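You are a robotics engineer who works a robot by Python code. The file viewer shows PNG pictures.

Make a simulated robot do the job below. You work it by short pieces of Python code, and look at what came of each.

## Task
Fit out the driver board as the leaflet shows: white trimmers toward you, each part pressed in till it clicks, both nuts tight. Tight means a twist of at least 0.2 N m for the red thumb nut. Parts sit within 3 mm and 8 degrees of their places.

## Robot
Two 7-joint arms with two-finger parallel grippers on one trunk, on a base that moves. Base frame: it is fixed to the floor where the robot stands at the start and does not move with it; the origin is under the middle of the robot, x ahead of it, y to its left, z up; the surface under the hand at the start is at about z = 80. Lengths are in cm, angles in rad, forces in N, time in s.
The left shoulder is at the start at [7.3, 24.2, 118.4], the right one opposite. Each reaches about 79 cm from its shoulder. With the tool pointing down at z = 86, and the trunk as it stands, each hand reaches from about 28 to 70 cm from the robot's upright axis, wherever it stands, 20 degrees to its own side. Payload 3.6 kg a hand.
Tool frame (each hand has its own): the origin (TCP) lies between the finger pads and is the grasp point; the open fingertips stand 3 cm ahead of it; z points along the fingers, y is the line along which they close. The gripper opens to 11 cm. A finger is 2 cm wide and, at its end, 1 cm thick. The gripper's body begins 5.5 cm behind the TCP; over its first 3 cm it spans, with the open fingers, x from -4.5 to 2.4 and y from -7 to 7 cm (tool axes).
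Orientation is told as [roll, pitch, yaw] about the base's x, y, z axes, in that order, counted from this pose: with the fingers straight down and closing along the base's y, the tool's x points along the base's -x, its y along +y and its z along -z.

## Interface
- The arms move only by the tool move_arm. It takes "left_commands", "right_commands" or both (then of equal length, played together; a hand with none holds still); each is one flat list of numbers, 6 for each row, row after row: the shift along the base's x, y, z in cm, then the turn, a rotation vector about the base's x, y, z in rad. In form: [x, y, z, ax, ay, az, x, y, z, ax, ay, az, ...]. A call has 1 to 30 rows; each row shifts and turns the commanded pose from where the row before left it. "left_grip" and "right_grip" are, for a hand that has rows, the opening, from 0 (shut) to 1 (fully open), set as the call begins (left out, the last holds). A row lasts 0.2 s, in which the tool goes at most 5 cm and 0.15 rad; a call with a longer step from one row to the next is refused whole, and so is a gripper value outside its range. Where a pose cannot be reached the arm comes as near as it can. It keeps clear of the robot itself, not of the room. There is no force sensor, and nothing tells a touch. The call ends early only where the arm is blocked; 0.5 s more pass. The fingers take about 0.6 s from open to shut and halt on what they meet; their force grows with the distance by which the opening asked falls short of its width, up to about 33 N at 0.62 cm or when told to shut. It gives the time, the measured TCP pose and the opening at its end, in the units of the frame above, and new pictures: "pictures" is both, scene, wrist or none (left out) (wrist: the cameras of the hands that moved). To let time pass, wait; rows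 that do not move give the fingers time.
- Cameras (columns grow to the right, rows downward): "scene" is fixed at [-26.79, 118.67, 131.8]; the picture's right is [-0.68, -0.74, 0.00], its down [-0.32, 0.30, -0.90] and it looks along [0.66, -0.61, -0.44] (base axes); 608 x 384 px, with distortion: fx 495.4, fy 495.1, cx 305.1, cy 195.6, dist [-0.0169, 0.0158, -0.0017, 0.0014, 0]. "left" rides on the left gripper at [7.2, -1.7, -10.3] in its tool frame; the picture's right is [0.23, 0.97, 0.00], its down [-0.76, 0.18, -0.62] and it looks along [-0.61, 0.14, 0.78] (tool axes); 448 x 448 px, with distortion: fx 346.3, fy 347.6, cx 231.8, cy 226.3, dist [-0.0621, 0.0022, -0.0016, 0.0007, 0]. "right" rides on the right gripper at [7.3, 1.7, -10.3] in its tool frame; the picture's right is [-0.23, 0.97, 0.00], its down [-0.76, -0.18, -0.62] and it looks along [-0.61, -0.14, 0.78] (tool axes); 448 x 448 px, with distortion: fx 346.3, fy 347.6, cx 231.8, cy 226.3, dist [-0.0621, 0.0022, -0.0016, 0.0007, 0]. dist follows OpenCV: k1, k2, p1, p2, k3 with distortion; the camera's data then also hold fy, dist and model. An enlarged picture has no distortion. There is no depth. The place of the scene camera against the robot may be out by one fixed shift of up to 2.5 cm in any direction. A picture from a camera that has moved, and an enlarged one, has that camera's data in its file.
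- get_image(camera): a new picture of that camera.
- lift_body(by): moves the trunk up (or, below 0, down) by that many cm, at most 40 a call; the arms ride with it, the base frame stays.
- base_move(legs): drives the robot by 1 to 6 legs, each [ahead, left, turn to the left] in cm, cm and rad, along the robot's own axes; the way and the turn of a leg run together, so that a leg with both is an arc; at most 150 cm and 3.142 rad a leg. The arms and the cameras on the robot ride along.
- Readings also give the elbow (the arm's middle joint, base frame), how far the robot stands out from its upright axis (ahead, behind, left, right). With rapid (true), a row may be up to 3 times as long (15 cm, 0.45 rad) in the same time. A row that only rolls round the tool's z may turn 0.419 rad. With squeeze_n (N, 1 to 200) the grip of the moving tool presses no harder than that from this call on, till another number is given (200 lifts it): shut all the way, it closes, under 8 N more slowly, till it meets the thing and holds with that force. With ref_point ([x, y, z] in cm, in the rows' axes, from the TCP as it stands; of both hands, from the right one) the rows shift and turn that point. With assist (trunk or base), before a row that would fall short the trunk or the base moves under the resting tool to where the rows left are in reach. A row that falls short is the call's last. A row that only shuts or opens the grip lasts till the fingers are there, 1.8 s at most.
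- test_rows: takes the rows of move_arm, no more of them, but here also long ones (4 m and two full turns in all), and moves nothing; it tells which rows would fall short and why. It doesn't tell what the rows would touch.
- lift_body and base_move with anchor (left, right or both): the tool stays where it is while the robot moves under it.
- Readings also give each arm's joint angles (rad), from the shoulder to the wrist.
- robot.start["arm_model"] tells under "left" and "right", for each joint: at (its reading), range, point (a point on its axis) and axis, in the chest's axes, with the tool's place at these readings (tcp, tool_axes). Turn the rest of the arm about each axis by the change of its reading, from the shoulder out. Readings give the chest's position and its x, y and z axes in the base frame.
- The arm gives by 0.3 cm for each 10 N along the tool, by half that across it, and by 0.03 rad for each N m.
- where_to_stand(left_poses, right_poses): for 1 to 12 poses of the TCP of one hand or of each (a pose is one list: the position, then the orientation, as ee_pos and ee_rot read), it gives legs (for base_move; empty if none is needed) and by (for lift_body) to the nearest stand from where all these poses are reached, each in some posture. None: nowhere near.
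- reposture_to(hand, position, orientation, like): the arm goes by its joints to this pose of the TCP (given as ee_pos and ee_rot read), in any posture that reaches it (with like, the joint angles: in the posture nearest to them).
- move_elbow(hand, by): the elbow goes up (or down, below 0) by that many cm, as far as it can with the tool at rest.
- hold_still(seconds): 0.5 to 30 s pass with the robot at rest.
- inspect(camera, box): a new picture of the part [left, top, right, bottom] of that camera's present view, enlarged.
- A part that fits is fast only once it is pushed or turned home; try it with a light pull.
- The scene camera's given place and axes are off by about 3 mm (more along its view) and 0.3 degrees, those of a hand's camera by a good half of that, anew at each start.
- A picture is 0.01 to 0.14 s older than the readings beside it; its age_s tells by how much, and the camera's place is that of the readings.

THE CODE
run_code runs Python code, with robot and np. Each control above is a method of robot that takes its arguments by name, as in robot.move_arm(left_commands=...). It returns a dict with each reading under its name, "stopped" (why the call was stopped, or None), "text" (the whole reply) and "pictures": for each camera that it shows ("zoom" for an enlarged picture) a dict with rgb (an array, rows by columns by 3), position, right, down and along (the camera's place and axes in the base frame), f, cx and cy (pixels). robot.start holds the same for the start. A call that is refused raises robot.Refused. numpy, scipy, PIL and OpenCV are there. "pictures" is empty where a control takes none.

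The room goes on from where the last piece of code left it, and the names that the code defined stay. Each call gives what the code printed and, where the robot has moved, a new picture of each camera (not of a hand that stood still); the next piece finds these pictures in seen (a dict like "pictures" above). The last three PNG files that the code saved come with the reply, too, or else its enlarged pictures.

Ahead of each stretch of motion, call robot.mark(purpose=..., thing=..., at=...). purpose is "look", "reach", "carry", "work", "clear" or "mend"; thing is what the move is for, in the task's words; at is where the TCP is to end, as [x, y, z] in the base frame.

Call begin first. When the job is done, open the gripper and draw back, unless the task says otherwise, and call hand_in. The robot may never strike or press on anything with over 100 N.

Request:
begin()

```text
The code runs in /workdir/runs/start0.
t: 0.0
left_ee_pos: [35.75, 44.35, 110.98]
left_ee_rot: [-0.001, 0.001, -0.001]
left_opening: 11.0
left_joint angles: [1.059, 1.508, -0.485, 2.026, 2.786, -2.588, 1.585]
left_elbow: [11.26, 55.1, 118.55]
right_ee_pos: [34.86, 1.99, 115.17]
right_ee_rot: [0.002, 0.001, 0.001]
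right_opening: 10.99
right_joint angles: [2.354, 0.176, -1.688, 1.84, 2.702, -1.71, 2.101]
right_elbow: [32.54, -26.73, 136.6]
trunk travel left (down, up): [-30.0, 46.3]
robot x, y, heading: [0.19, -0.21, -0.0]
stands out: [41.2, 27.0, 61.8, 32.3]
chest position: [5.38, -0.05, 118.65]
chest axes: [[0.989, 0.0, -0.1479], [0.0, 1.0, -0.0002], [0.1479, 0.0002, 0.989]]
at 0 s; pictures: scene, right, left
```

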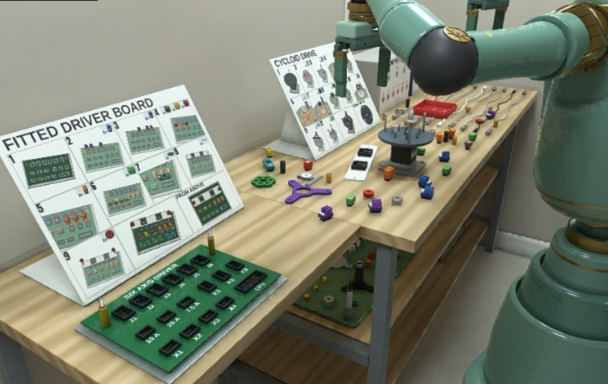

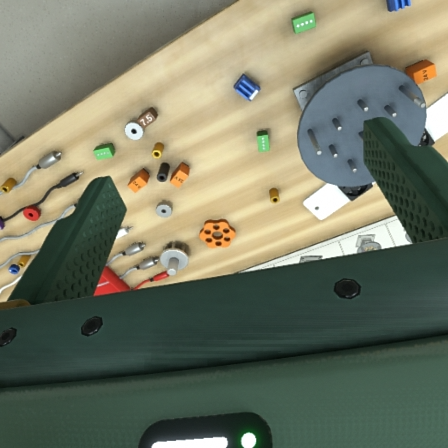

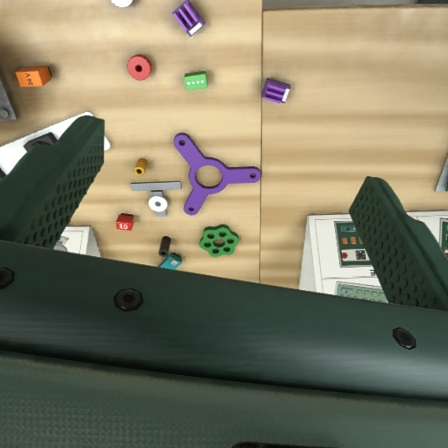

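```python
from PIL import Image
import cv2
def sv(r,name,key=None):
    p=r['pictures']
    k=key or list(p.keys())[0]
    Image.fromarray(p[k]['rgb']).save(name)
    return p[k]
print(robot.start.keys())
r=robot.inspect(camera='scene',box=[0,80,250,310]); p=sv(r,'leaf.png'); print(p['rgb'].shape); print(r['text'])
r=robot.inspect(camera='scene',box=[70,225,290,384]); p=sv(r,'board.png'); print(p['rgb'].shape)
r=robot.inspect(camera='scene',box=[240,90,520,240]); p=sv(r,'parts.png'); print(p['rgb'].shape)
```

```text
dict_keys(['stopped', 'text', 't', 'left_ee_pos', 'left_ee_rot', 'left_opening', 'left_joint angles', 'left_elbow', 'right_ee_pos', 'right_ee_rot', 'right_opening', 'right_joint angles', 'right_elbow', 'trunk travel left (down, up)', 'robot x, y, heading', 'stands out', 'chest position', 'chest axes', 'pictures', 'arm_model'])
(384, 608, 3)
1.66 times; it has an f, cx and cy of its own
(384, 608, 3)
(384, 608, 3)
at 0 s; pictures: leaf.png, board.png, parts.png
```

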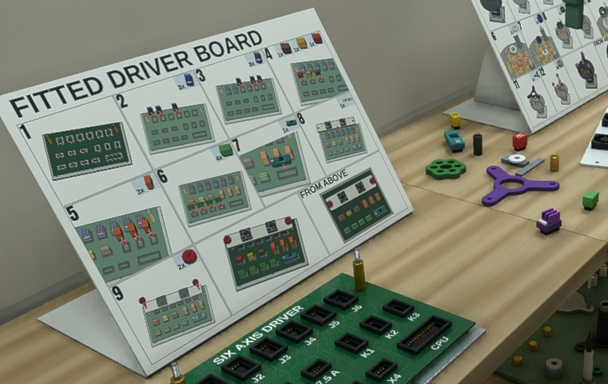

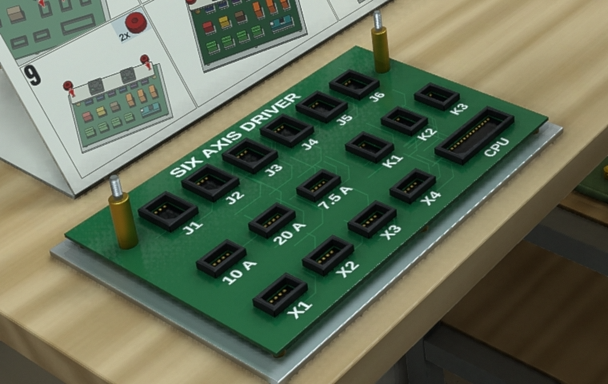

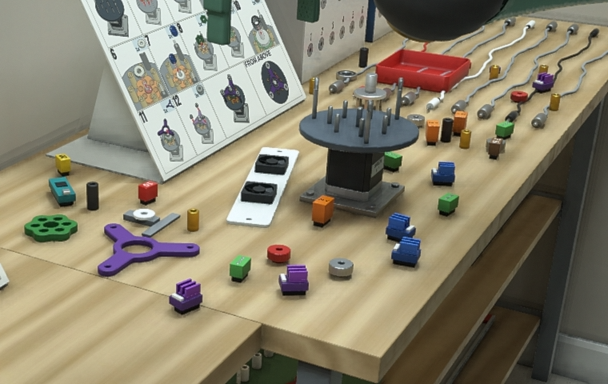

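```python
def zoom(cam,box,name=None):
    r=robot.inspect(camera=cam,box=box); p=r['pictures']['zoom']
    if name: Image.fromarray(p['rgb']).save(name)
    return p
def montage(ps,name,cols=2):
    ims=[p['rgb'] if isinstance(p,dict) else p for p in ps]
    while len(ims)%cols: ims.append(np.zeros_like(ims[0]))
    rows=[np.hstack(ims[i:i+cols]) for i in range(0,len(ims),cols)]
    Image.fromarray(np.vstack(rows)).save(name)
a=[zoom('scene',b) for b in ([0,140,95,200],[55,122,150,182],[105,108,200,168],[140,95,235,155])]
montage(a,'l1.png')
a=[zoom('scene',b) for b in ([25,190,120,250],[80,165,175,225],[125,148,220,208],[155,135,250,195])]
montage(a,'l2.png')
a=[zoom('scene',b) for b in ([50,230,145,290],[110,200,205,260],[160,175,255,235],[50,230,145,310])]
montage(a,'l3.png')
```

```text
at 0 s; pictures: l1.png, l2.png, l3.png
```

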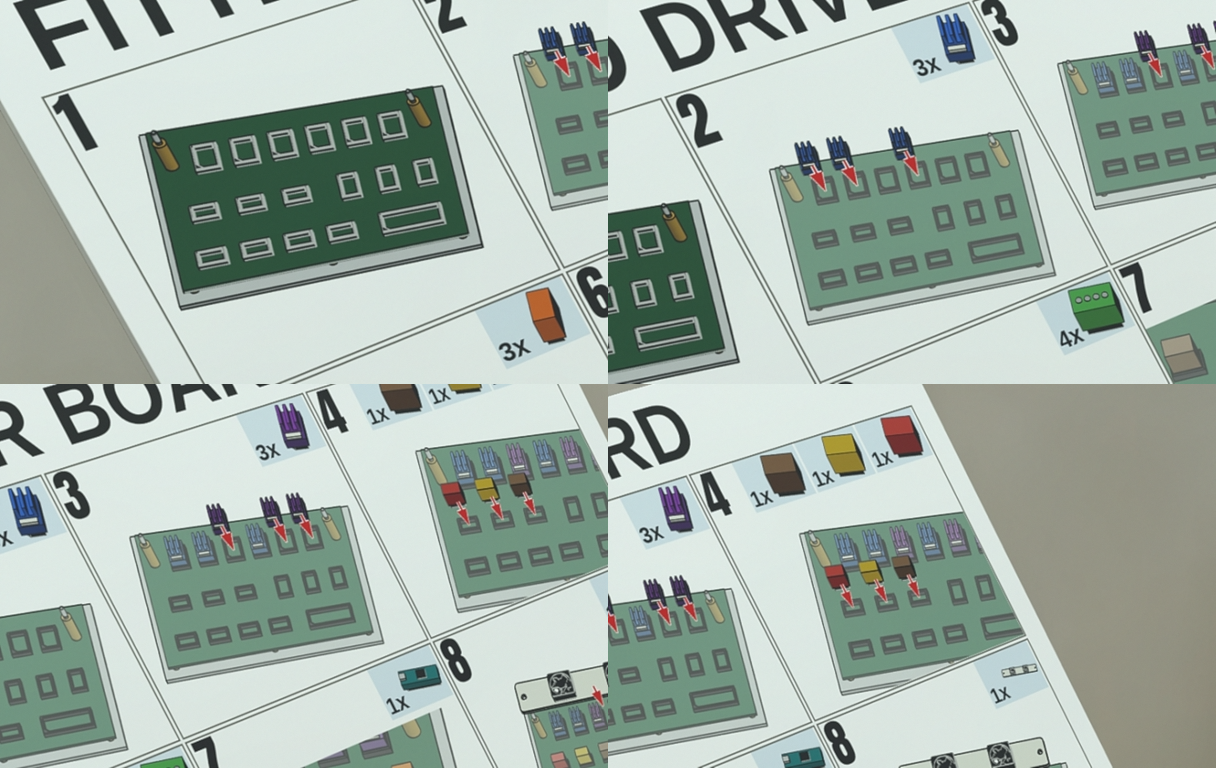

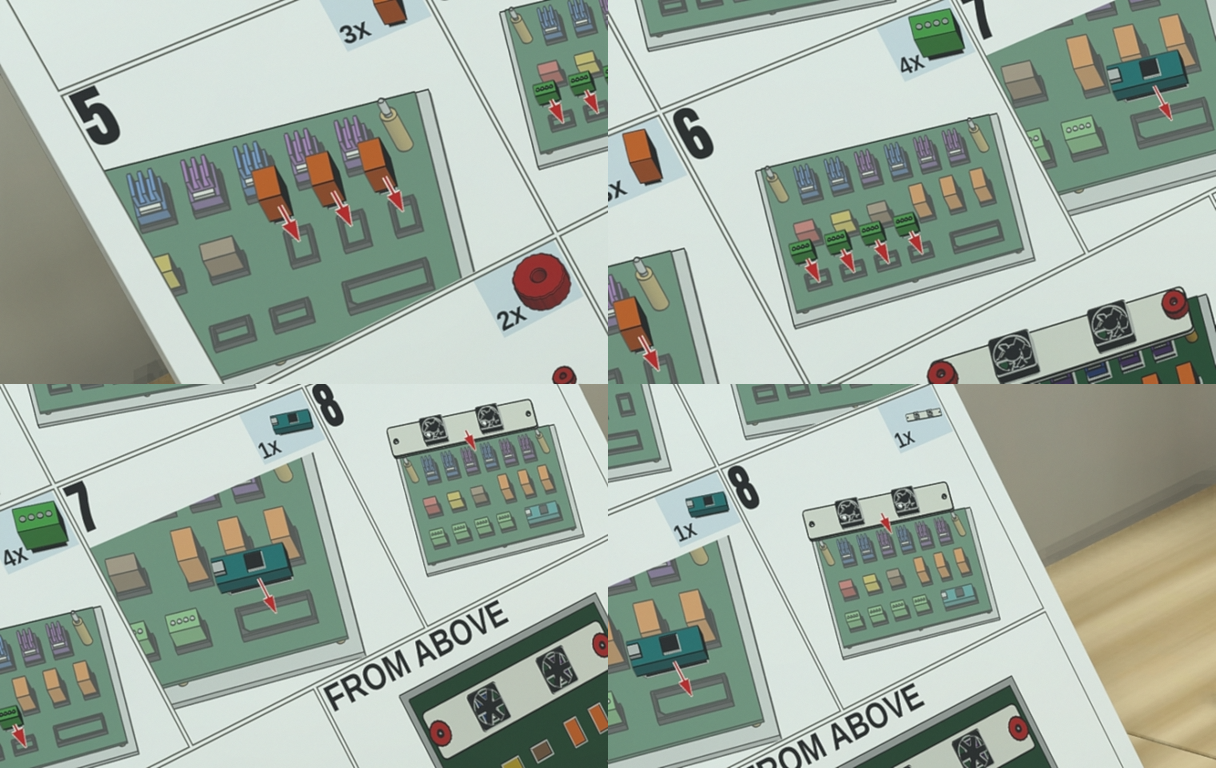

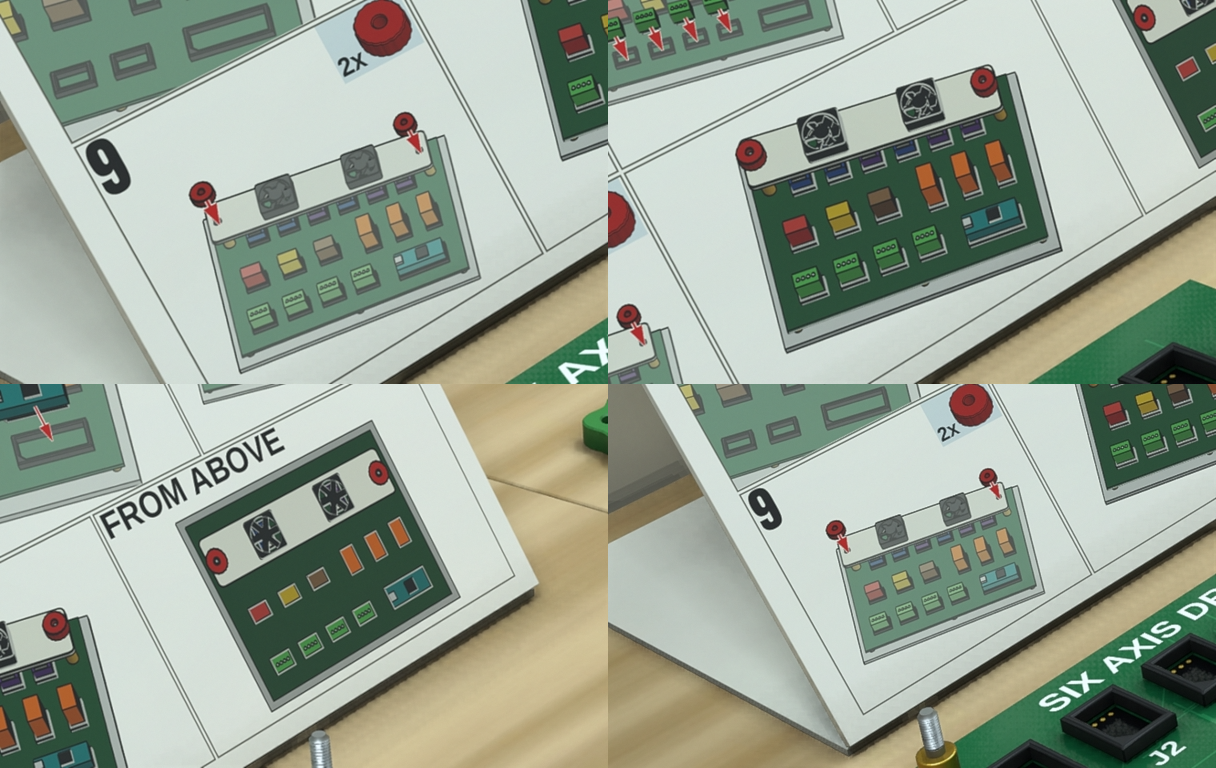

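```python
for k,p in robot.start['pictures'].items():
    print(k,{a:b for a,b in p.items() if a!='rgb'})
print(robot.start['arm_model'])
a=[zoom('scene',b) for b in ([245,140,340,200],[310,170,405,230],[370,150,465,210],[410,115,505,175])]
montage(a,'l1.png')
print({k:b for k,b in a[0].items() if k!='rgb'})
a=[zoom('left',b) for b in ([0,0,224,224],[112,0,336,224],[60,112,284,336],[0,0,448,448])]
montage(a,'l2.png')
a=[zoom('right',b) for b in ([0,80,224,304],[224,0,448,224],[100,50,324,274],[0,0,448,448])]
montage(a,'l3.png')
```

```text
scene {'position': array([-26.79, 118.67, 131.8 ]), 'right': array([-0.6777, -0.7354,  0.    ]), 'down': array([-0.3243,  0.2988, -0.8975]), 'along': array([ 0.66  , -0.6082, -0.4409]), 'f': 495.4, 'cx': 305.1, 'cy': 195.6, 'fy': 495.1, 'dist': array([-0.0169,  0.0158, -0.0017,  0.0014,  0.    ]), 'model': 'radial', 'age_s': 0.063}
right {'position': array([ 27.55,   3.57, 125.47]), 'right': array([0.227 , 0.9739, 0.001 ]), 'down': array([ 0.7607, -0.178 ,  0.6243]), 'along': array([ 0.6082, -0.141 , -0.7812]), 'f': 346.3, 'cx': 231.8, 'cy': 226.3, 'fy': 347.6, 'dist': array([-0.0621,  0.0022, -0.0016,  0.0007,  0.    ]), 'model': 'radial', 'age_s': 0.087}
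left {'position': array([ 28.51,  42.66, 121.34]), 'right': array([-2.259e-01,  9.741e-01, -6.000e-04]), 'down': array([0.7621, 0.1771, 0.6228]), 'along': array([ 0.6067,  0.1402, -0.7825]), 'f': 346.3, 'cx': 231.8, 'cy': 226.3, 'fy': 347.6, 'dist': array([-0.0621,  0.0022, -0.0016,  0.0007,  0.    ]), 'model': 'radial', 'age_s': 0.07}
{'left': {'at': [1.05889, 1.50779, -0.48607, 2.02685, 2.78502, -2.58797, 1.58406], 'range': [[-1.15192, 2.96706], [-0.40143, 2.56563], [-2.56563, 2.56563], [0.03491, 2.51327], [-2.86234, 2.86234], [-2.86234, 2.86234], [-3.00197, 3.00197]], 'point': [[1.94, 17.34, 0.02], [1.94, 24.15, 0.03], [2.46, 33.49, -0.26], [6.1, 55.2, 0.65], [14.04, 53.48, 5.89], [28.33, 44.35, 15.69], [29.14, 44.35, 10.26]], 'axis': [[0.0, -1.0, -0.0002], [0.4895, -0.0002, 0.872], [-0.0548, -0.998, 0.0306], [0.5409, -0.0554, -0.8393], [-0.7294, 0.466, -0.5008], [-0.9303, 0.0111, 0.3666], [-0.148, -0.0006, 0.989]], 'slides': [False, False, False, False, False, False, False], 'tcp': [31.14, 44.36, -3.1], 'tool_axes': [[-0.989, -0.0002, -0.1479], [-0.0003, 1.0, 0.0006], [0.148, 0.0006, -0.989]]}, 'right': {'at': [2.35532, 0.17663, -1.68721, 1.83923, 2.70212, -1.71112, 2.1012], 'range': [[-1.15192, 2.96706], [-0.40143, 2.56563], [-2.56563, 2.56563], [0.03491, 2.51327], [-2.86234, 2.86234], [-2.86234, 2.86234], [-3.00197, 3.00197]], 'point': [[1.94, -17.39, 0.02], [1.94, -24.2, 0.02], [8.46, -25.84, 6.53], [24.27, -26.83, 21.84], [26.51, -17.45, 22.5], [26.78, 1.92, 19.67], [27.6, 1.92, 14.23]], 'axis': [[0.0, -1.0, -0.0002], [0.7068, 0.0002, -0.7074], [0.6964, -0.1759, 0.6958], [-0.6876, 0.1142, 0.7171], [0.0135, 0.9894, -0.1445], [0.813, 0.4385, -0.3831], [0.1491, 0.0004, -0.9888]], 'slides': [False, False, False, False, False, False, False], 'tcp': [29.61, 1.93, 0.88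], 'tool_axes': [[-0.9888, -0.0003, -0.1491], [-0.0003, 1.0, 0.0004], [0.1491, 0.0004, -0.9888]]}}
{'position': array([-26.79, 118.67, 131.8 ]), 'right': array([-0.6777, -0.7354,  0.    ]), 'down': array([-0.3243,  0.2988, -0.8975]), 'along': array([ 0.66  , -0.6082, -0.4409]), 'f': 3166.6, 'cx': 384.6, 'cy': 355.7, 'age_s': 0.063}
at 0 s; pictures: l1.png, l2.png, l3.png
```

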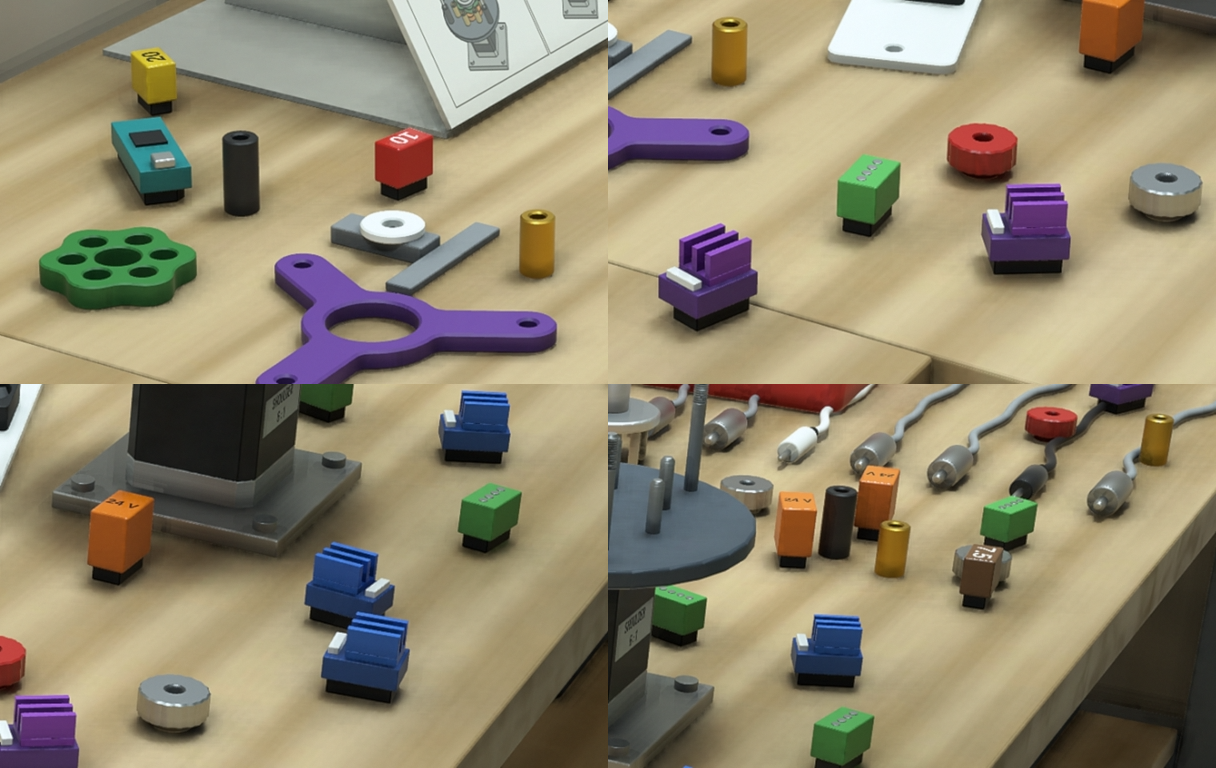

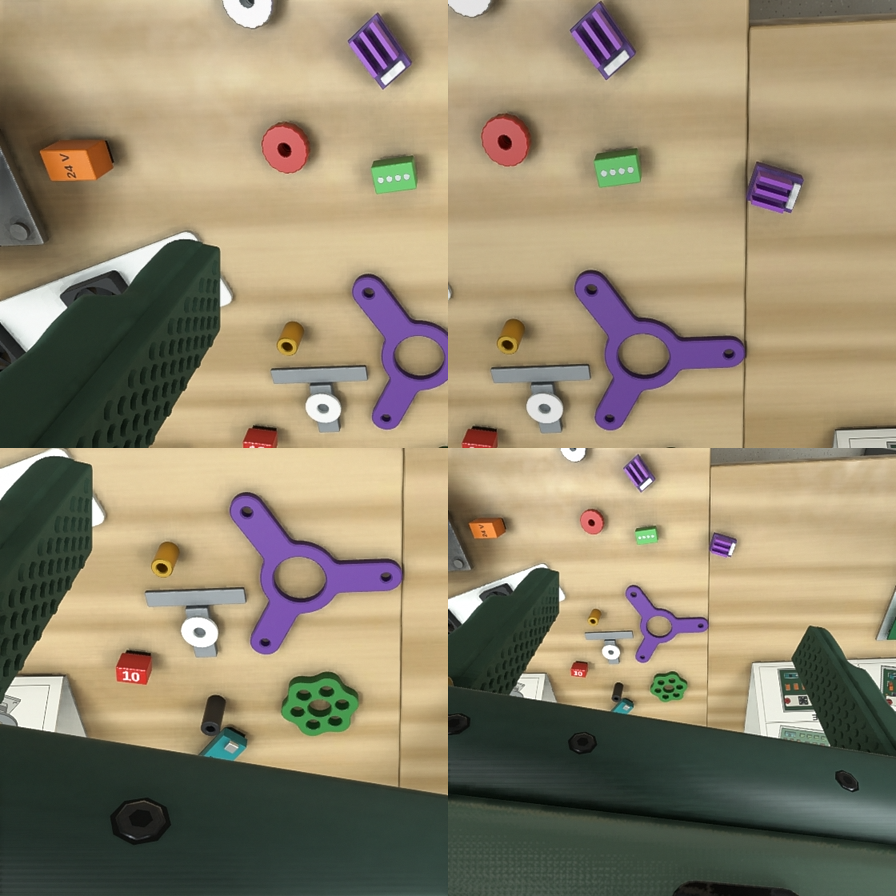

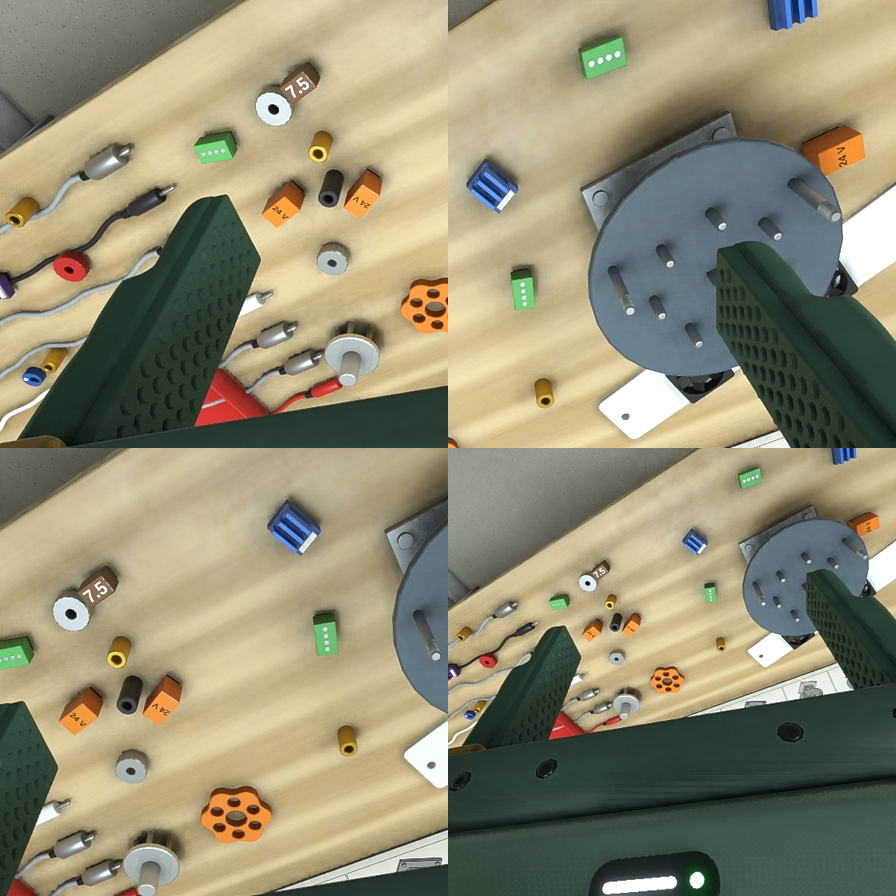

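```python
from scipy.spatial.transform import Rotation as Rot
from PIL import ImageDraw
np.set_printoptions(precision=3,suppress=True,linewidth=160)
def camR(p):
    R=np.array([p['right'],p['down'],p['along']],float)
    u,s,vt=np.linalg.svd(R); return u@vt
def proj(p,P):
    P=np.asarray(P,float); sh=P.shape[:-1]
    q=(P.reshape(-1,3)-p['position'])@camR(p).T
    x=q[:,0]/q[:,2]; y=q[:,1]/q[:,2]
    if 'dist' in p and p['dist'] is not None:
        k1,k2,p1,p2,k3=p['dist']; r2=x*x+y*y; g=1+k1*r2+k2*r2*r2+k3*r2**3
        x,y=x*g+2*p1*x*y+p2*(r2+2*x*x), y*g+p1*(r2+2*y*y)+2*p2*x*y
    o=np.stack([p['f']*x+p['cx'],p.get('fy',p['f'])*y+p['cy']],-1)
    o[q[:,2]<=0]=-1e4
    return o.reshape(sh+(2,))
def ray(p,uv):
    uv=np.asarray(uv,float)
    if 'dist' in p and p['dist'] is not None:
        K=np.array([[p['f'],0,p['cx']],[0,p.get('fy',p['f']),p['cy']],[0,0,1]])
        x,y=cv2.undistortPoints(uv.reshape(1,1,2),K,np.array(p['dist'],float))[0,0]
    else:
        x=(uv[0]-p['cx'])/p['f']; y=(uv[1]-p['cy'])/p.get('fy',p['f'])
    d=camR(p).T@np.array([x,y,1.]); return d/np.linalg.norm(d)
def onz(p,uv,z):
    d=ray(p,uv); t=(z-p['position'][2])/d[2]; return p['position']+t*d
def tri(obs):
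    A=np.zeros((3,3)); b=np.zeros(3)
    for p,uv in obs:
        d=ray(p,uv); M=np.eye(3)-np.outer(d,d); A+=M; b+=M@p['position']
    X=np.linalg.solve(A,b)
    return X,[float(np.linalg.norm(np.cross(X-p['position'],ray(p,uv)))) for p,uv in obs]
def ortho(p,xr,yr,z,s=10,grid=5,name=None):
    # image up = +x, image right = -y
    xs=xr[1]-(np.arange(int((xr[1]-xr[0])*s))+.5)/s; ys=yr[1]-(np.arange(int((yr[1]-yr[0])*s))+.5)/s
    X,Y=np.meshgrid(xs,ys,indexing='ij')
    uv=proj(p,np.stack([X,Y,np.full_like(X,z)],-1)).astype(np.float32)
    im=cv2.remap(p['rgb'],uv[...,0],uv[...,1],cv2.INTER_CUBIC)
    if grid:
        I=Image.fromarray(im); d=ImageDraw.Draw(I,'RGBA')
        for x in np.arange(np.ceil(xr[0]/grid)*grid,xr[1],grid):
            v=(xr[1]-x)*s; d.line([0,v,im.shape[1],v],fill=(0,255,255,70)); d.text((2,v),f'{x:g}',fill=(255,255,0,255))
        for y in np.arange(np.ceil(yr[0]/grid)*grid,yr[1],grid):
            u=(yr[1]-y)*s; d.line([u,0,u,im.shape[0]],fill=(0,255,255,70)); d.text((u+1,2),f'{y:g}',fill=(255,255,0,255))
        im=np.array(I)
    if name: Image.fromarray(im).save(name)
    return im
S0=robot.start['pictures']['scene']; L0=robot.start['pictures']['left']; R0=robot.start['pictures']['right']
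ortho(S0,(10,85),(-50,115),80,s=8,name='l1.png')
ortho(L0,(20,85),(10,90),80,s=12,name='l2.png')
ortho(R0,(20,85),(-50,40),80,s=12,name='l3.png');
```

```text
at 0 s; pictures: l1.png, l2.png, l3.png
```

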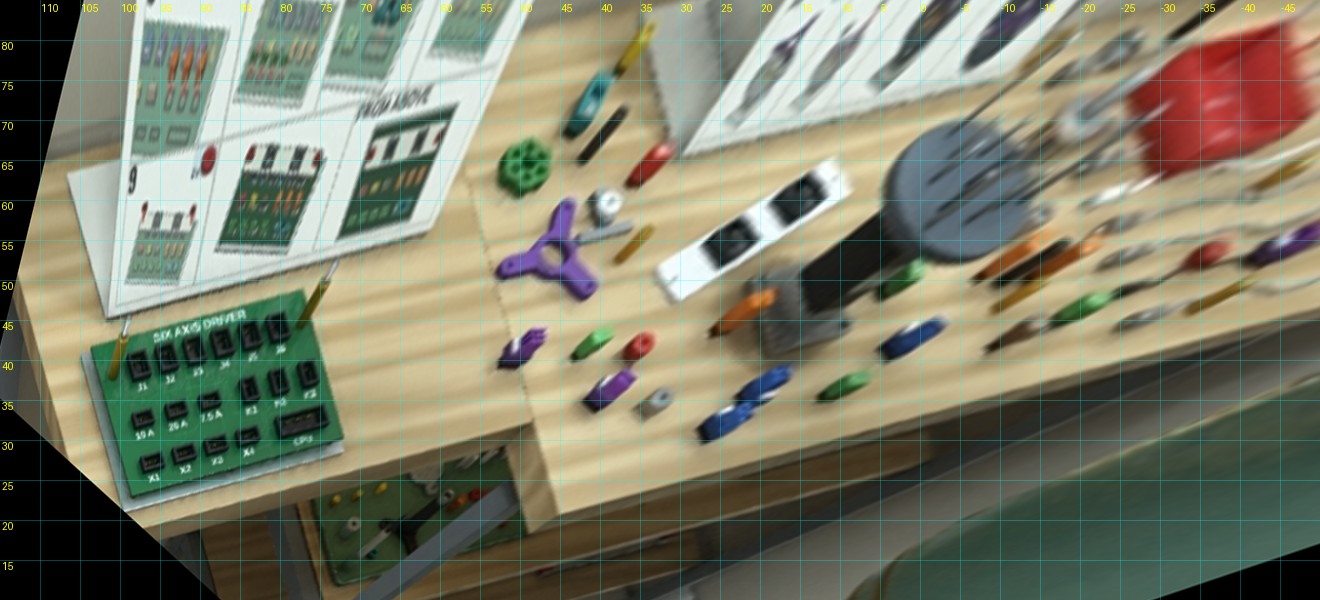

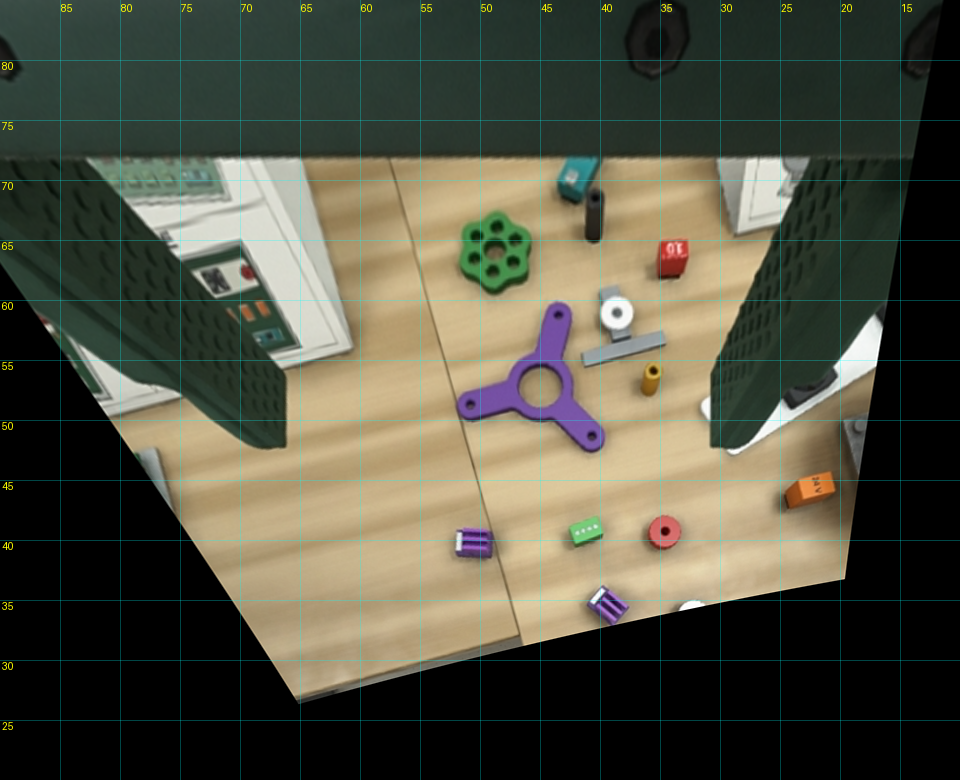

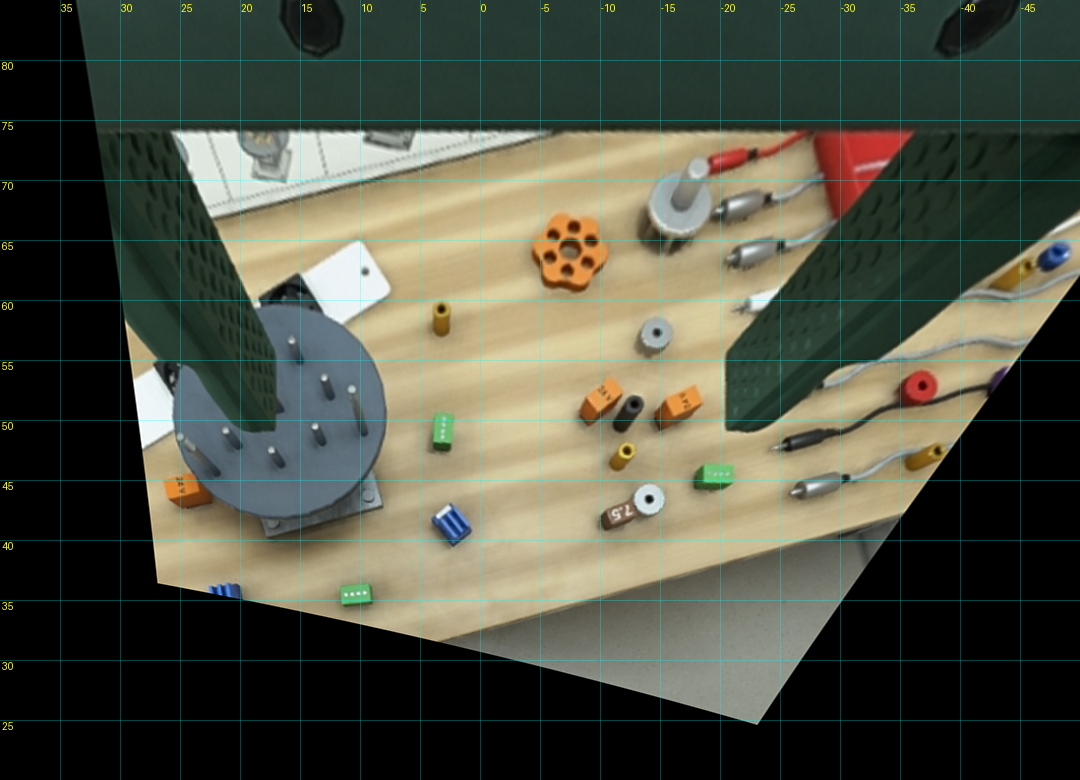

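```python
def zoomat(cam,ref,P,halfw,name=None):
    uv=proj(ref,np.array(P,float)); H,W=ref['rgb'].shape[:2]
    hh=halfw*H/W
    u=min(max(uv[0],halfw),W-halfw); v=min(max(uv[1],hh),H-hh)
    return zoom(cam,[int(round(u-halfw)),int(round(v-hh)),int(round(u+halfw)),int(round(v+hh))],name)
SB=[zoom('scene',b) for b in ([70,280,171,344],[110,255,211,319],[160,225,261,289],[190,260,291,324],[130,290,231,354],[110,320,211,384])]
montage(SB,'l1.png')
a=[zoomat('left',L0,P,38) for P in ([40,50.5,81],[35,39.5,81],[41,41,81],[40.5,35,81],[43.5,24,81],[62.5,34,81])]
LZ=a
montage(a,'l2.png',3)
a=[zoomat('right',R0,P,38) for P in ([41,3,81],[35.5,10.5,81],[48.5,3,81],[50,-12.5,81],[43,-13,81],[52.5,-38,81])]
RZ=a
montage(a,'l3.png',3)
```

```text
at 0 s; pictures: l1.png, l2.png, l3.png
```

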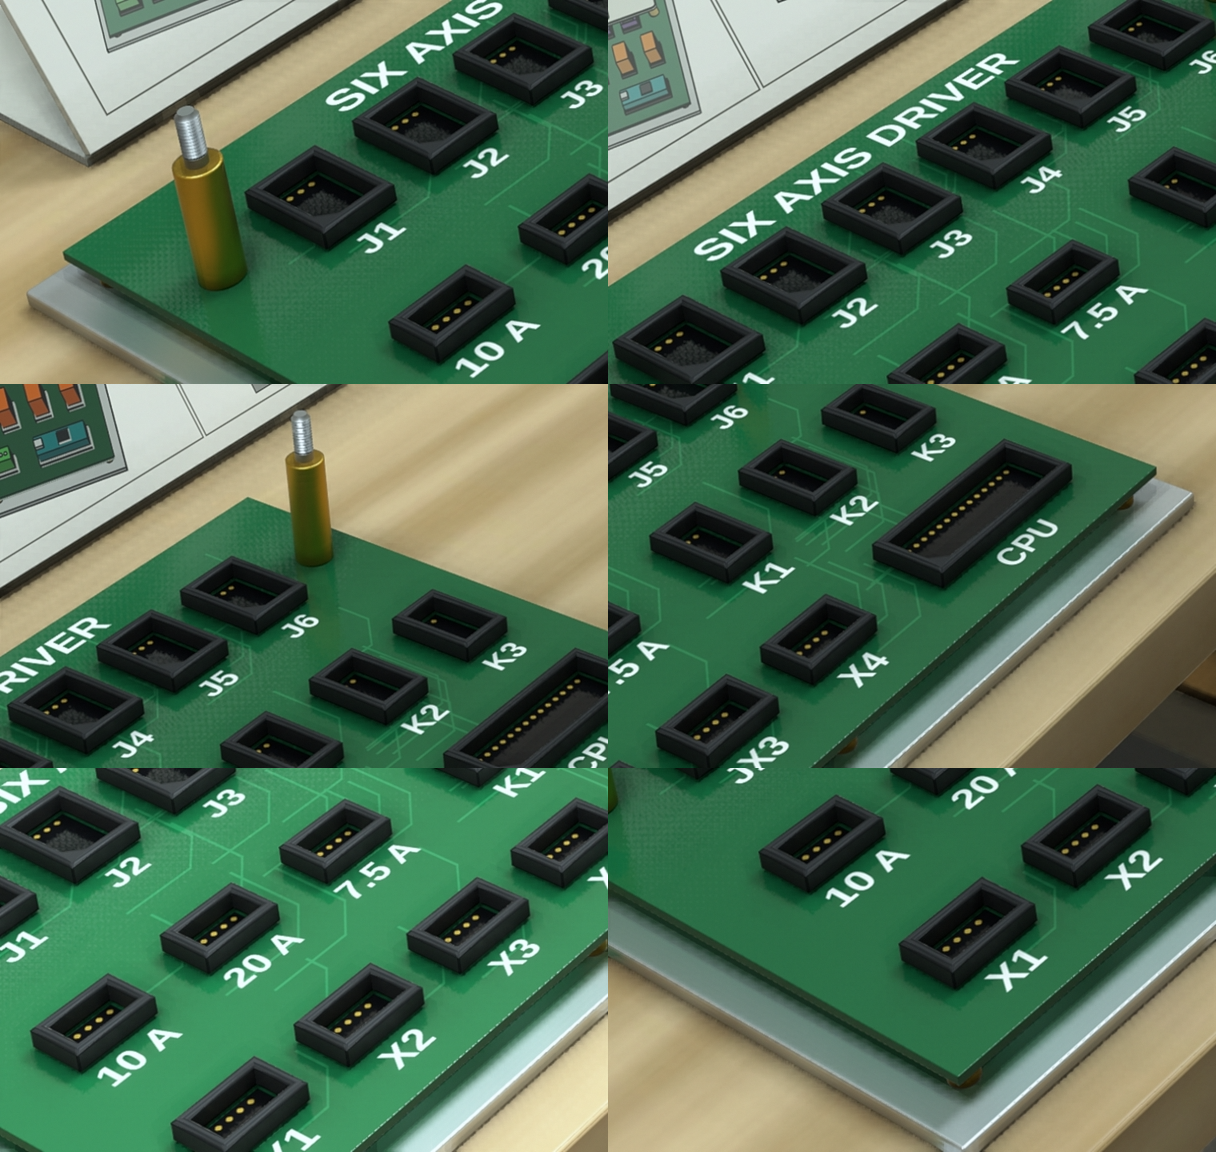

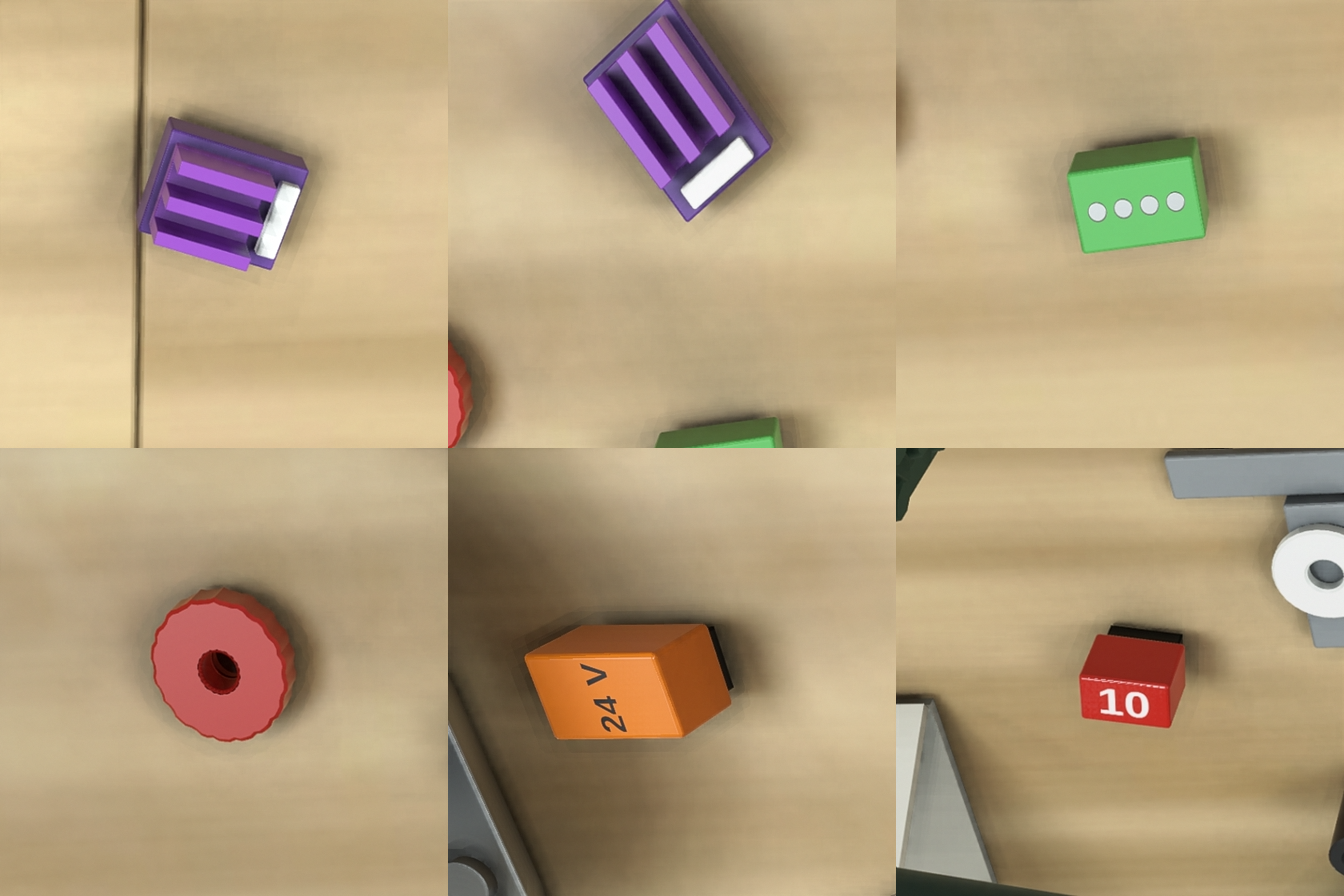

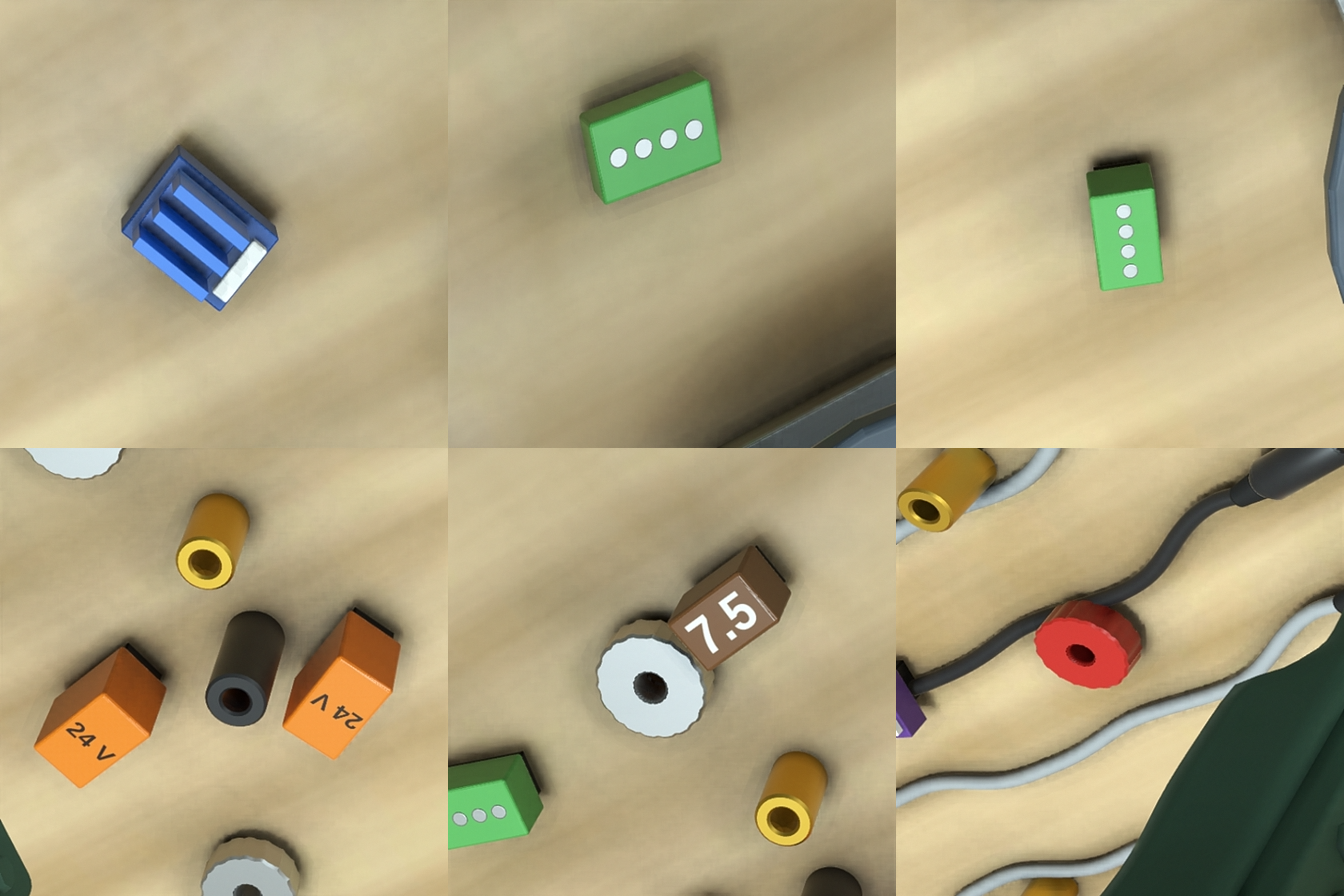

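```python
names=['P1','P2','G1','N1','O1','FR']
a=[zoomat('scene',S0,P,40) for P in ([40,50.5,81],[35,39.5,81],[41,41,81],[40.5,35,81],[43.5,24,81],[62.5,34,81])]
SZ=dict(zip(names,a))
def up(p,c,half,k):
    im=p['rgb']; x0=int(c[0]-half); y0=int(c[1]-half)
    M=np.array([[k,0,-k*x0+(k-1)/2],[0,k,-k*y0+(k-1)/2]],float)
    q=dict(p); q['rgb']=cv2.warpAffine(im,M,(2*half*k,2*half*k),flags=cv2.INTER_CUBIC)
    q['f']=p['f']*k; q['cx']=(p['cx']-x0)*k+(k-1)/2; q['cy']=(p['cy']-y0)*k+(k-1)/2
    if 'fy' in p: q['fy']=p['fy']*k
    return q
SU={n:up(SZ[n],(304,192),80,3) for n in names}
montage([SU[n] for n in names],'l1.png',3)
for n in names: print(n,{k:b for k,b in SZ[n].items() if k in('f','cx','cy')})
```

```text
P1 {'f': 3764.2, 'cx': 137.7, 'cy': 67.1}
P2 {'f': 3764.2, 'cx': -249.8, 'cy': 127.7}
G1 {'f': 3723.9, 'cx': -63.8, 'cy': 177.5}
N1 {'f': 3729.8, 'cx': -199.8, 'cy': 230.1}
O1 {'f': 3764.2, 'cx': -348.5, 'cy': 355.8}
FR {'f': 3729.8, 'cx': 251.9, 'cy': 433.7}
at 0 s; pictures: l1.png
```

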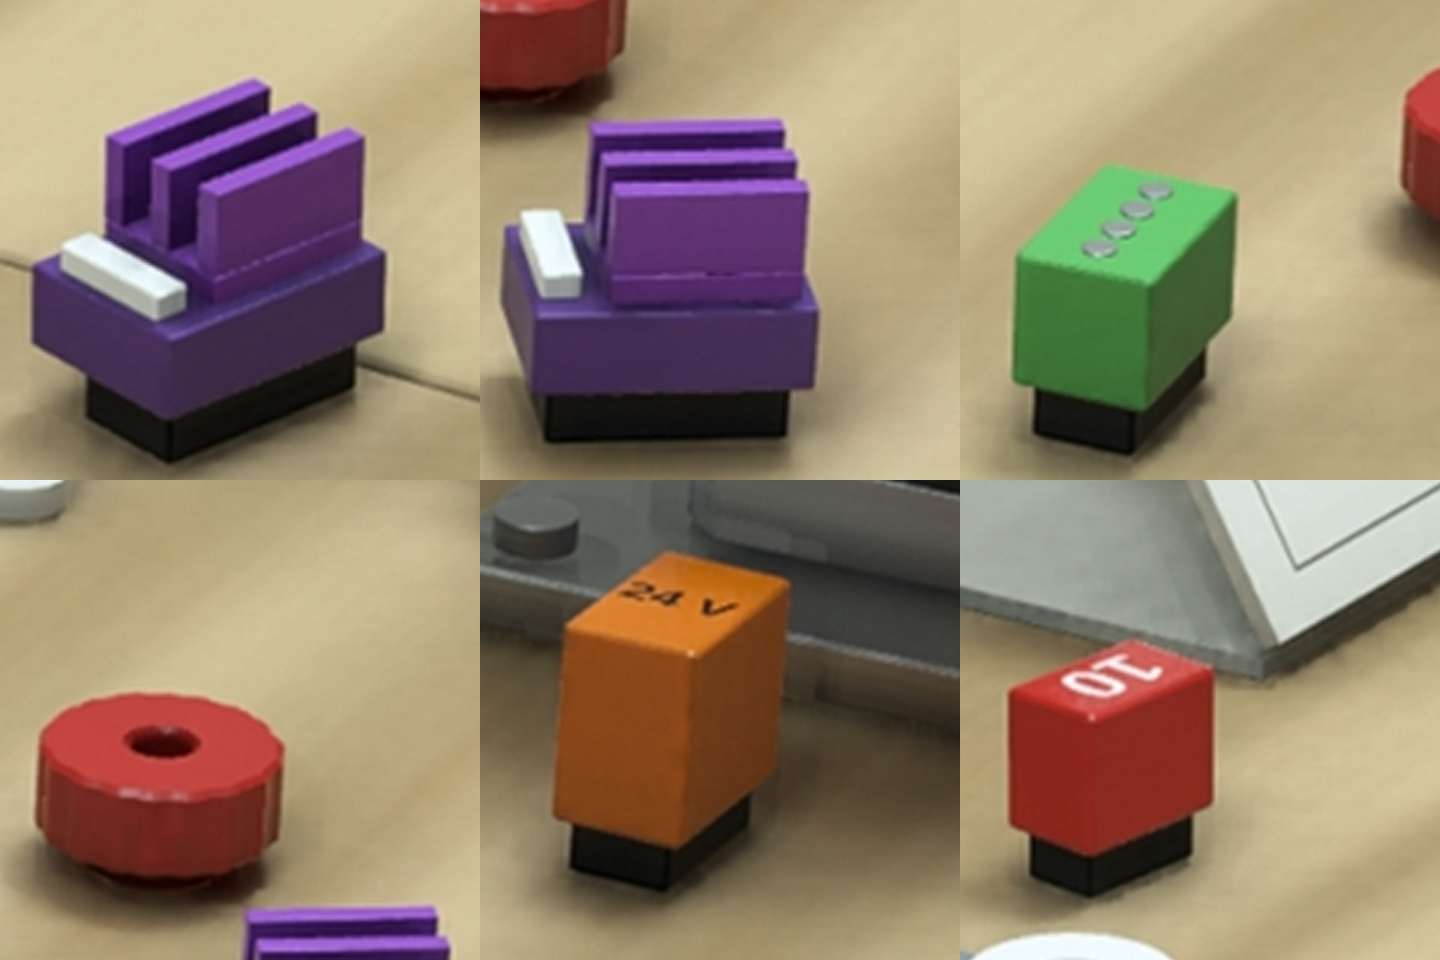

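```python
from scipy.optimize import least_squares
def Rz(a): return np.array([[np.cos(a),-np.sin(a),0],[np.sin(a),np.cos(a),0],[0,0,1]])
def fitdims(p,pts,x0,off):
    # pts: (sx,sy,level,uv); level 0 plug bottom,1 body bottom,2 body top
    def res(x):
        o=[]
        for sx,sy,l,uv in pts:
            if l==0: q=[sx*x[3]/2,sy*x[4]/2,0]
            elif l==1: q=[sx*x[5]/2,sy*x[6]/2,x[7]]
            else: q=[sx*x[5]/2,sy*x[6]/2,x[8]]
            P=Rz(x[2])@q+np.array([x[0],x[1],80])
            o+=list(proj(p,P)-(np.array(uv)-off))
        return o
    s=least_squares(res,x0); print(s.x, np.sqrt(np.mean(s.fun**2))); return s.x
# P1: long axis local x toward trimmer (+y world)
x=fitdims(SU['P1'],[(1,-1,2,(33,263)),(1,1,2,(169,337)),(-1,1,2,(385,250)),(1,-1,1,(33,342)),(1,1,1,(168,418)),(-1,1,1,(384,331)),(1,-1,0,(86,417)),(1,1,0,(171,461)),(-1,1,0,(354,387))],[40,50,1.57,2,1.5,2.6,2,.7,1.5],(0,0))
for uv in [(217,190),(364,135),(106,133),(253,78),(75,238),(163,297),(186,288)]:
    for z in (82.8,82.9,83.0,81.8): print(uv,z,Rz(-x[2])@(onz(SU['P1'],uv,z)-[x[0],x[1],80]))
fitdims(SU['P2'],[(1,-1,2,(505,226)),(1,1,2,(537,313)),(-1,1,2,(819,309)),(1,1,1,(533,393)),(-1,1,1,(815,388)),(1,1,0,(546,442)),(-1,1,0,(786,436)),(1,-1,1,(501,303))],[35,39,0.9,2,1.5,2.6,2,.7,1.5],(480,0))
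fitdims(SU['G1'],[(1,-1,2,(1016,256)),(1,1,2,(1148,285)),(-1,1,2,(1238,192)),(-1,-1,2,(1110,164)),(1,-1,1,(1013,381)),(1,1,1,(1143,411)),(-1,1,1,(1231,317)),(1,-1,0,(1033,434)),(1,1,0,(1134,454)),(-1,1,0,(1205,374))],[41,41,1.8,2,1.,2.4,1.4,.7,2],(960,0))
fitdims(SU['O1'],[(1,-1,2,(565,626)),(1,1,2,(692,655)),(-1,1,2,(791,577)),(-1,-1,2,(666,550)),(1,-1,1,(553,817)),(1,1,1,(682,847)),(-1,1,1,(777,768)),(1,-1,0,(570,866)),(1,1,0,(667,891)),(-1,1,0,(749,824))],[43,24,1.8,2,1.,2.4,1.4,.7,3],(480,480))
fitdims(SU['FR'],[(1,-1,2,(1008,692)),(1,1,2,(1092,718)),(-1,1,2,(1215,663)),(-1,-1,2,(1132,638)),(1,-1,1,(1009,825)),(1,1,1,(1092,856)),(-1,1,1,(1214,801)),(1,-1,0,(1030,877)),(1,1,0,(1091,897)),(-1,1,0,(1192,851))],[62,34,1.6,2,1.,2.4,1.4,.7,3],(960,480))
```

```text
[39.269 51.739  1.514  2.242  1.279  2.762  1.884  0.696  1.555] 4.147087465102549
(217, 190) 82.8 [0.678 0.766 2.8  ]
(217, 190) 82.9 [0.806 0.907 2.9  ]
(217, 190) 83.0 [0.933 1.048 3.   ]
(217, 190) 81.8 [-0.594 -0.642  1.8  ]
(364, 135) 82.8 [-1.122  0.813  2.8  ]
(364, 135) 82.9 [-0.991  0.954  2.9  ]
(364, 135) 83.0 [-0.86   1.095  3.   ]
(364, 135) 81.8 [-2.432 -0.594  1.8  ]
(106, 133) 82.8 [ 0.723 -0.754  2.8  ]
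(106, 133) 82.9 [ 0.85 -0.61  2.9 ]
(106, 133) 83.0 [ 0.977 -0.466  3.   ]
(106, 133) 81.8 [-0.549 -2.193  1.8  ]
(253, 78) 82.8 [-1.095 -0.721  2.8  ]
(253, 78) 82.9 [-0.964 -0.577  2.9  ]
(253, 78) 83.0 [-0.833 -0.433  3.   ]
(253, 78) 81.8 [-2.404 -2.16   1.8  ]
(75, 238) 82.8 [2.32  0.646 2.8  ]
(75, 238) 82.9 [2.444 0.787 2.9  ]
(75, 238) 83.0 [2.568 0.928 3.   ]
(75, 238) 81.8 [ 1.081 -0.765  1.8  ]
(163, 297) 82.8 [2.449 2.022 2.8  ]
(163, 297) 82.9 [2.573 2.16  2.9  ]
(163, 297) 83.0 [2.696 2.298 3.   ]
(163, 297) 81.8 [1.213 0.639 1.8  ]
(186, 288) 82.8 [2.172 2.025 2.8  ]
(186, 288) 82.9 [2.296 2.163 2.9  ]
(186, 288) 83.0 [2.421 2.301 3.   ]
(186, 288) 81.8 [0.93  0.642 1.8  ]
[34.425 41.077  0.872  2.349  1.554  2.747  1.888  0.624  1.485] 0.6887446686269346
[40.24  42.807  1.923  1.969  1.076  2.368  1.408  0.623  2.032] 0.9148381221230348
[43.253 25.392  1.818  2.166  1.173  2.583  1.524  0.647  2.942] 1.1902555980003842
[61.617 36.134  1.679  1.823  0.937  2.193  1.284  0.642  2.357] 0.7297050842395534
at 0 s; pictures: none, as the robot has not moved
```

```python
import time
def ws(poses,hand='right'):
    r=robot.where_to_stand(**{hand+'_poses':poses}); return r['text']
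print(ws([[39.5,96.5,86,0,0,0.26]]))
print(ws([[39.5,96.5,86,0,0,0.26],[31,25.5,84,0,0,0.26]]))
print(ws([[39.5,96.5,86,0,0,0.26],[31,25.5,84,0,0,0.26],[62.5,34,84,0,0,0.26]]))
print(ws([[76,38,84,0,0,0.26]]))
print(ws([[76,38,84,0,0,0.26]],'left'))
print(ws([[76,-24,84,0,0,0.]]))
print(ws([[70,-24,84,0,0,0.]]))
print(ws([[66,-24,84,0,0,0.]]))
print(robot.test_rows(right_commands=[41,-26,-31,0,0,0])['text'])
print(robot.test_rows(right_commands=[48,-26,-31,0,0,0])['text'])
a=[zoom('scene',b) for b in ([320,10,415,100],[450,0,530,50],[400,0,608,130],[420,150,608,384])]
montage(a,'l1.png')
```

```text
legs: [[0.0, 82.5, 0.0]]
by: -10.0
legs: [[0.0, 82.5, 0.0]]
by: -10.0
legs: [[7.5, 75.0, 0.0], [0.0, 0.0, 0.262]]
by: 0.0
legs: [[7.5, 15.0, 0.0], [0.0, 0.0, 1.047]]
by: -10.0
legs: [[7.5, 15.0, 0.0], [0.0, 0.0, -0.524]]
by: -10.0
legs: [[7.5, -7.5, 0.0], [0.0, 0.0, 0.262]]
by: -20.0
legs: [[7.5, -7.5, 0.0]]
by: -20.0
legs: [[7.5, 0.0, 0.0]]
by: -10.0
right hand would fall short: row 1 (row 1: the arm is stretched; short by 12.7 cm and 0.0 rad; the last pose is in reach with the trunk moved by -25.0 cm; with assist the robot looks for a place from which the rows are in reach)
right hand would fall short: row 1 (row 1: the arm is stretched; short by 21.0 cm and 0.0 rad; no clear posture reaches the last pose from here; it does with the base 10.0 cm ahead and 0.0 to the left and the trunk moved by -30.0; with assist the robot looks for a place from which the rows are in reach)
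at 0 s; pictures: scene, l1.png
```

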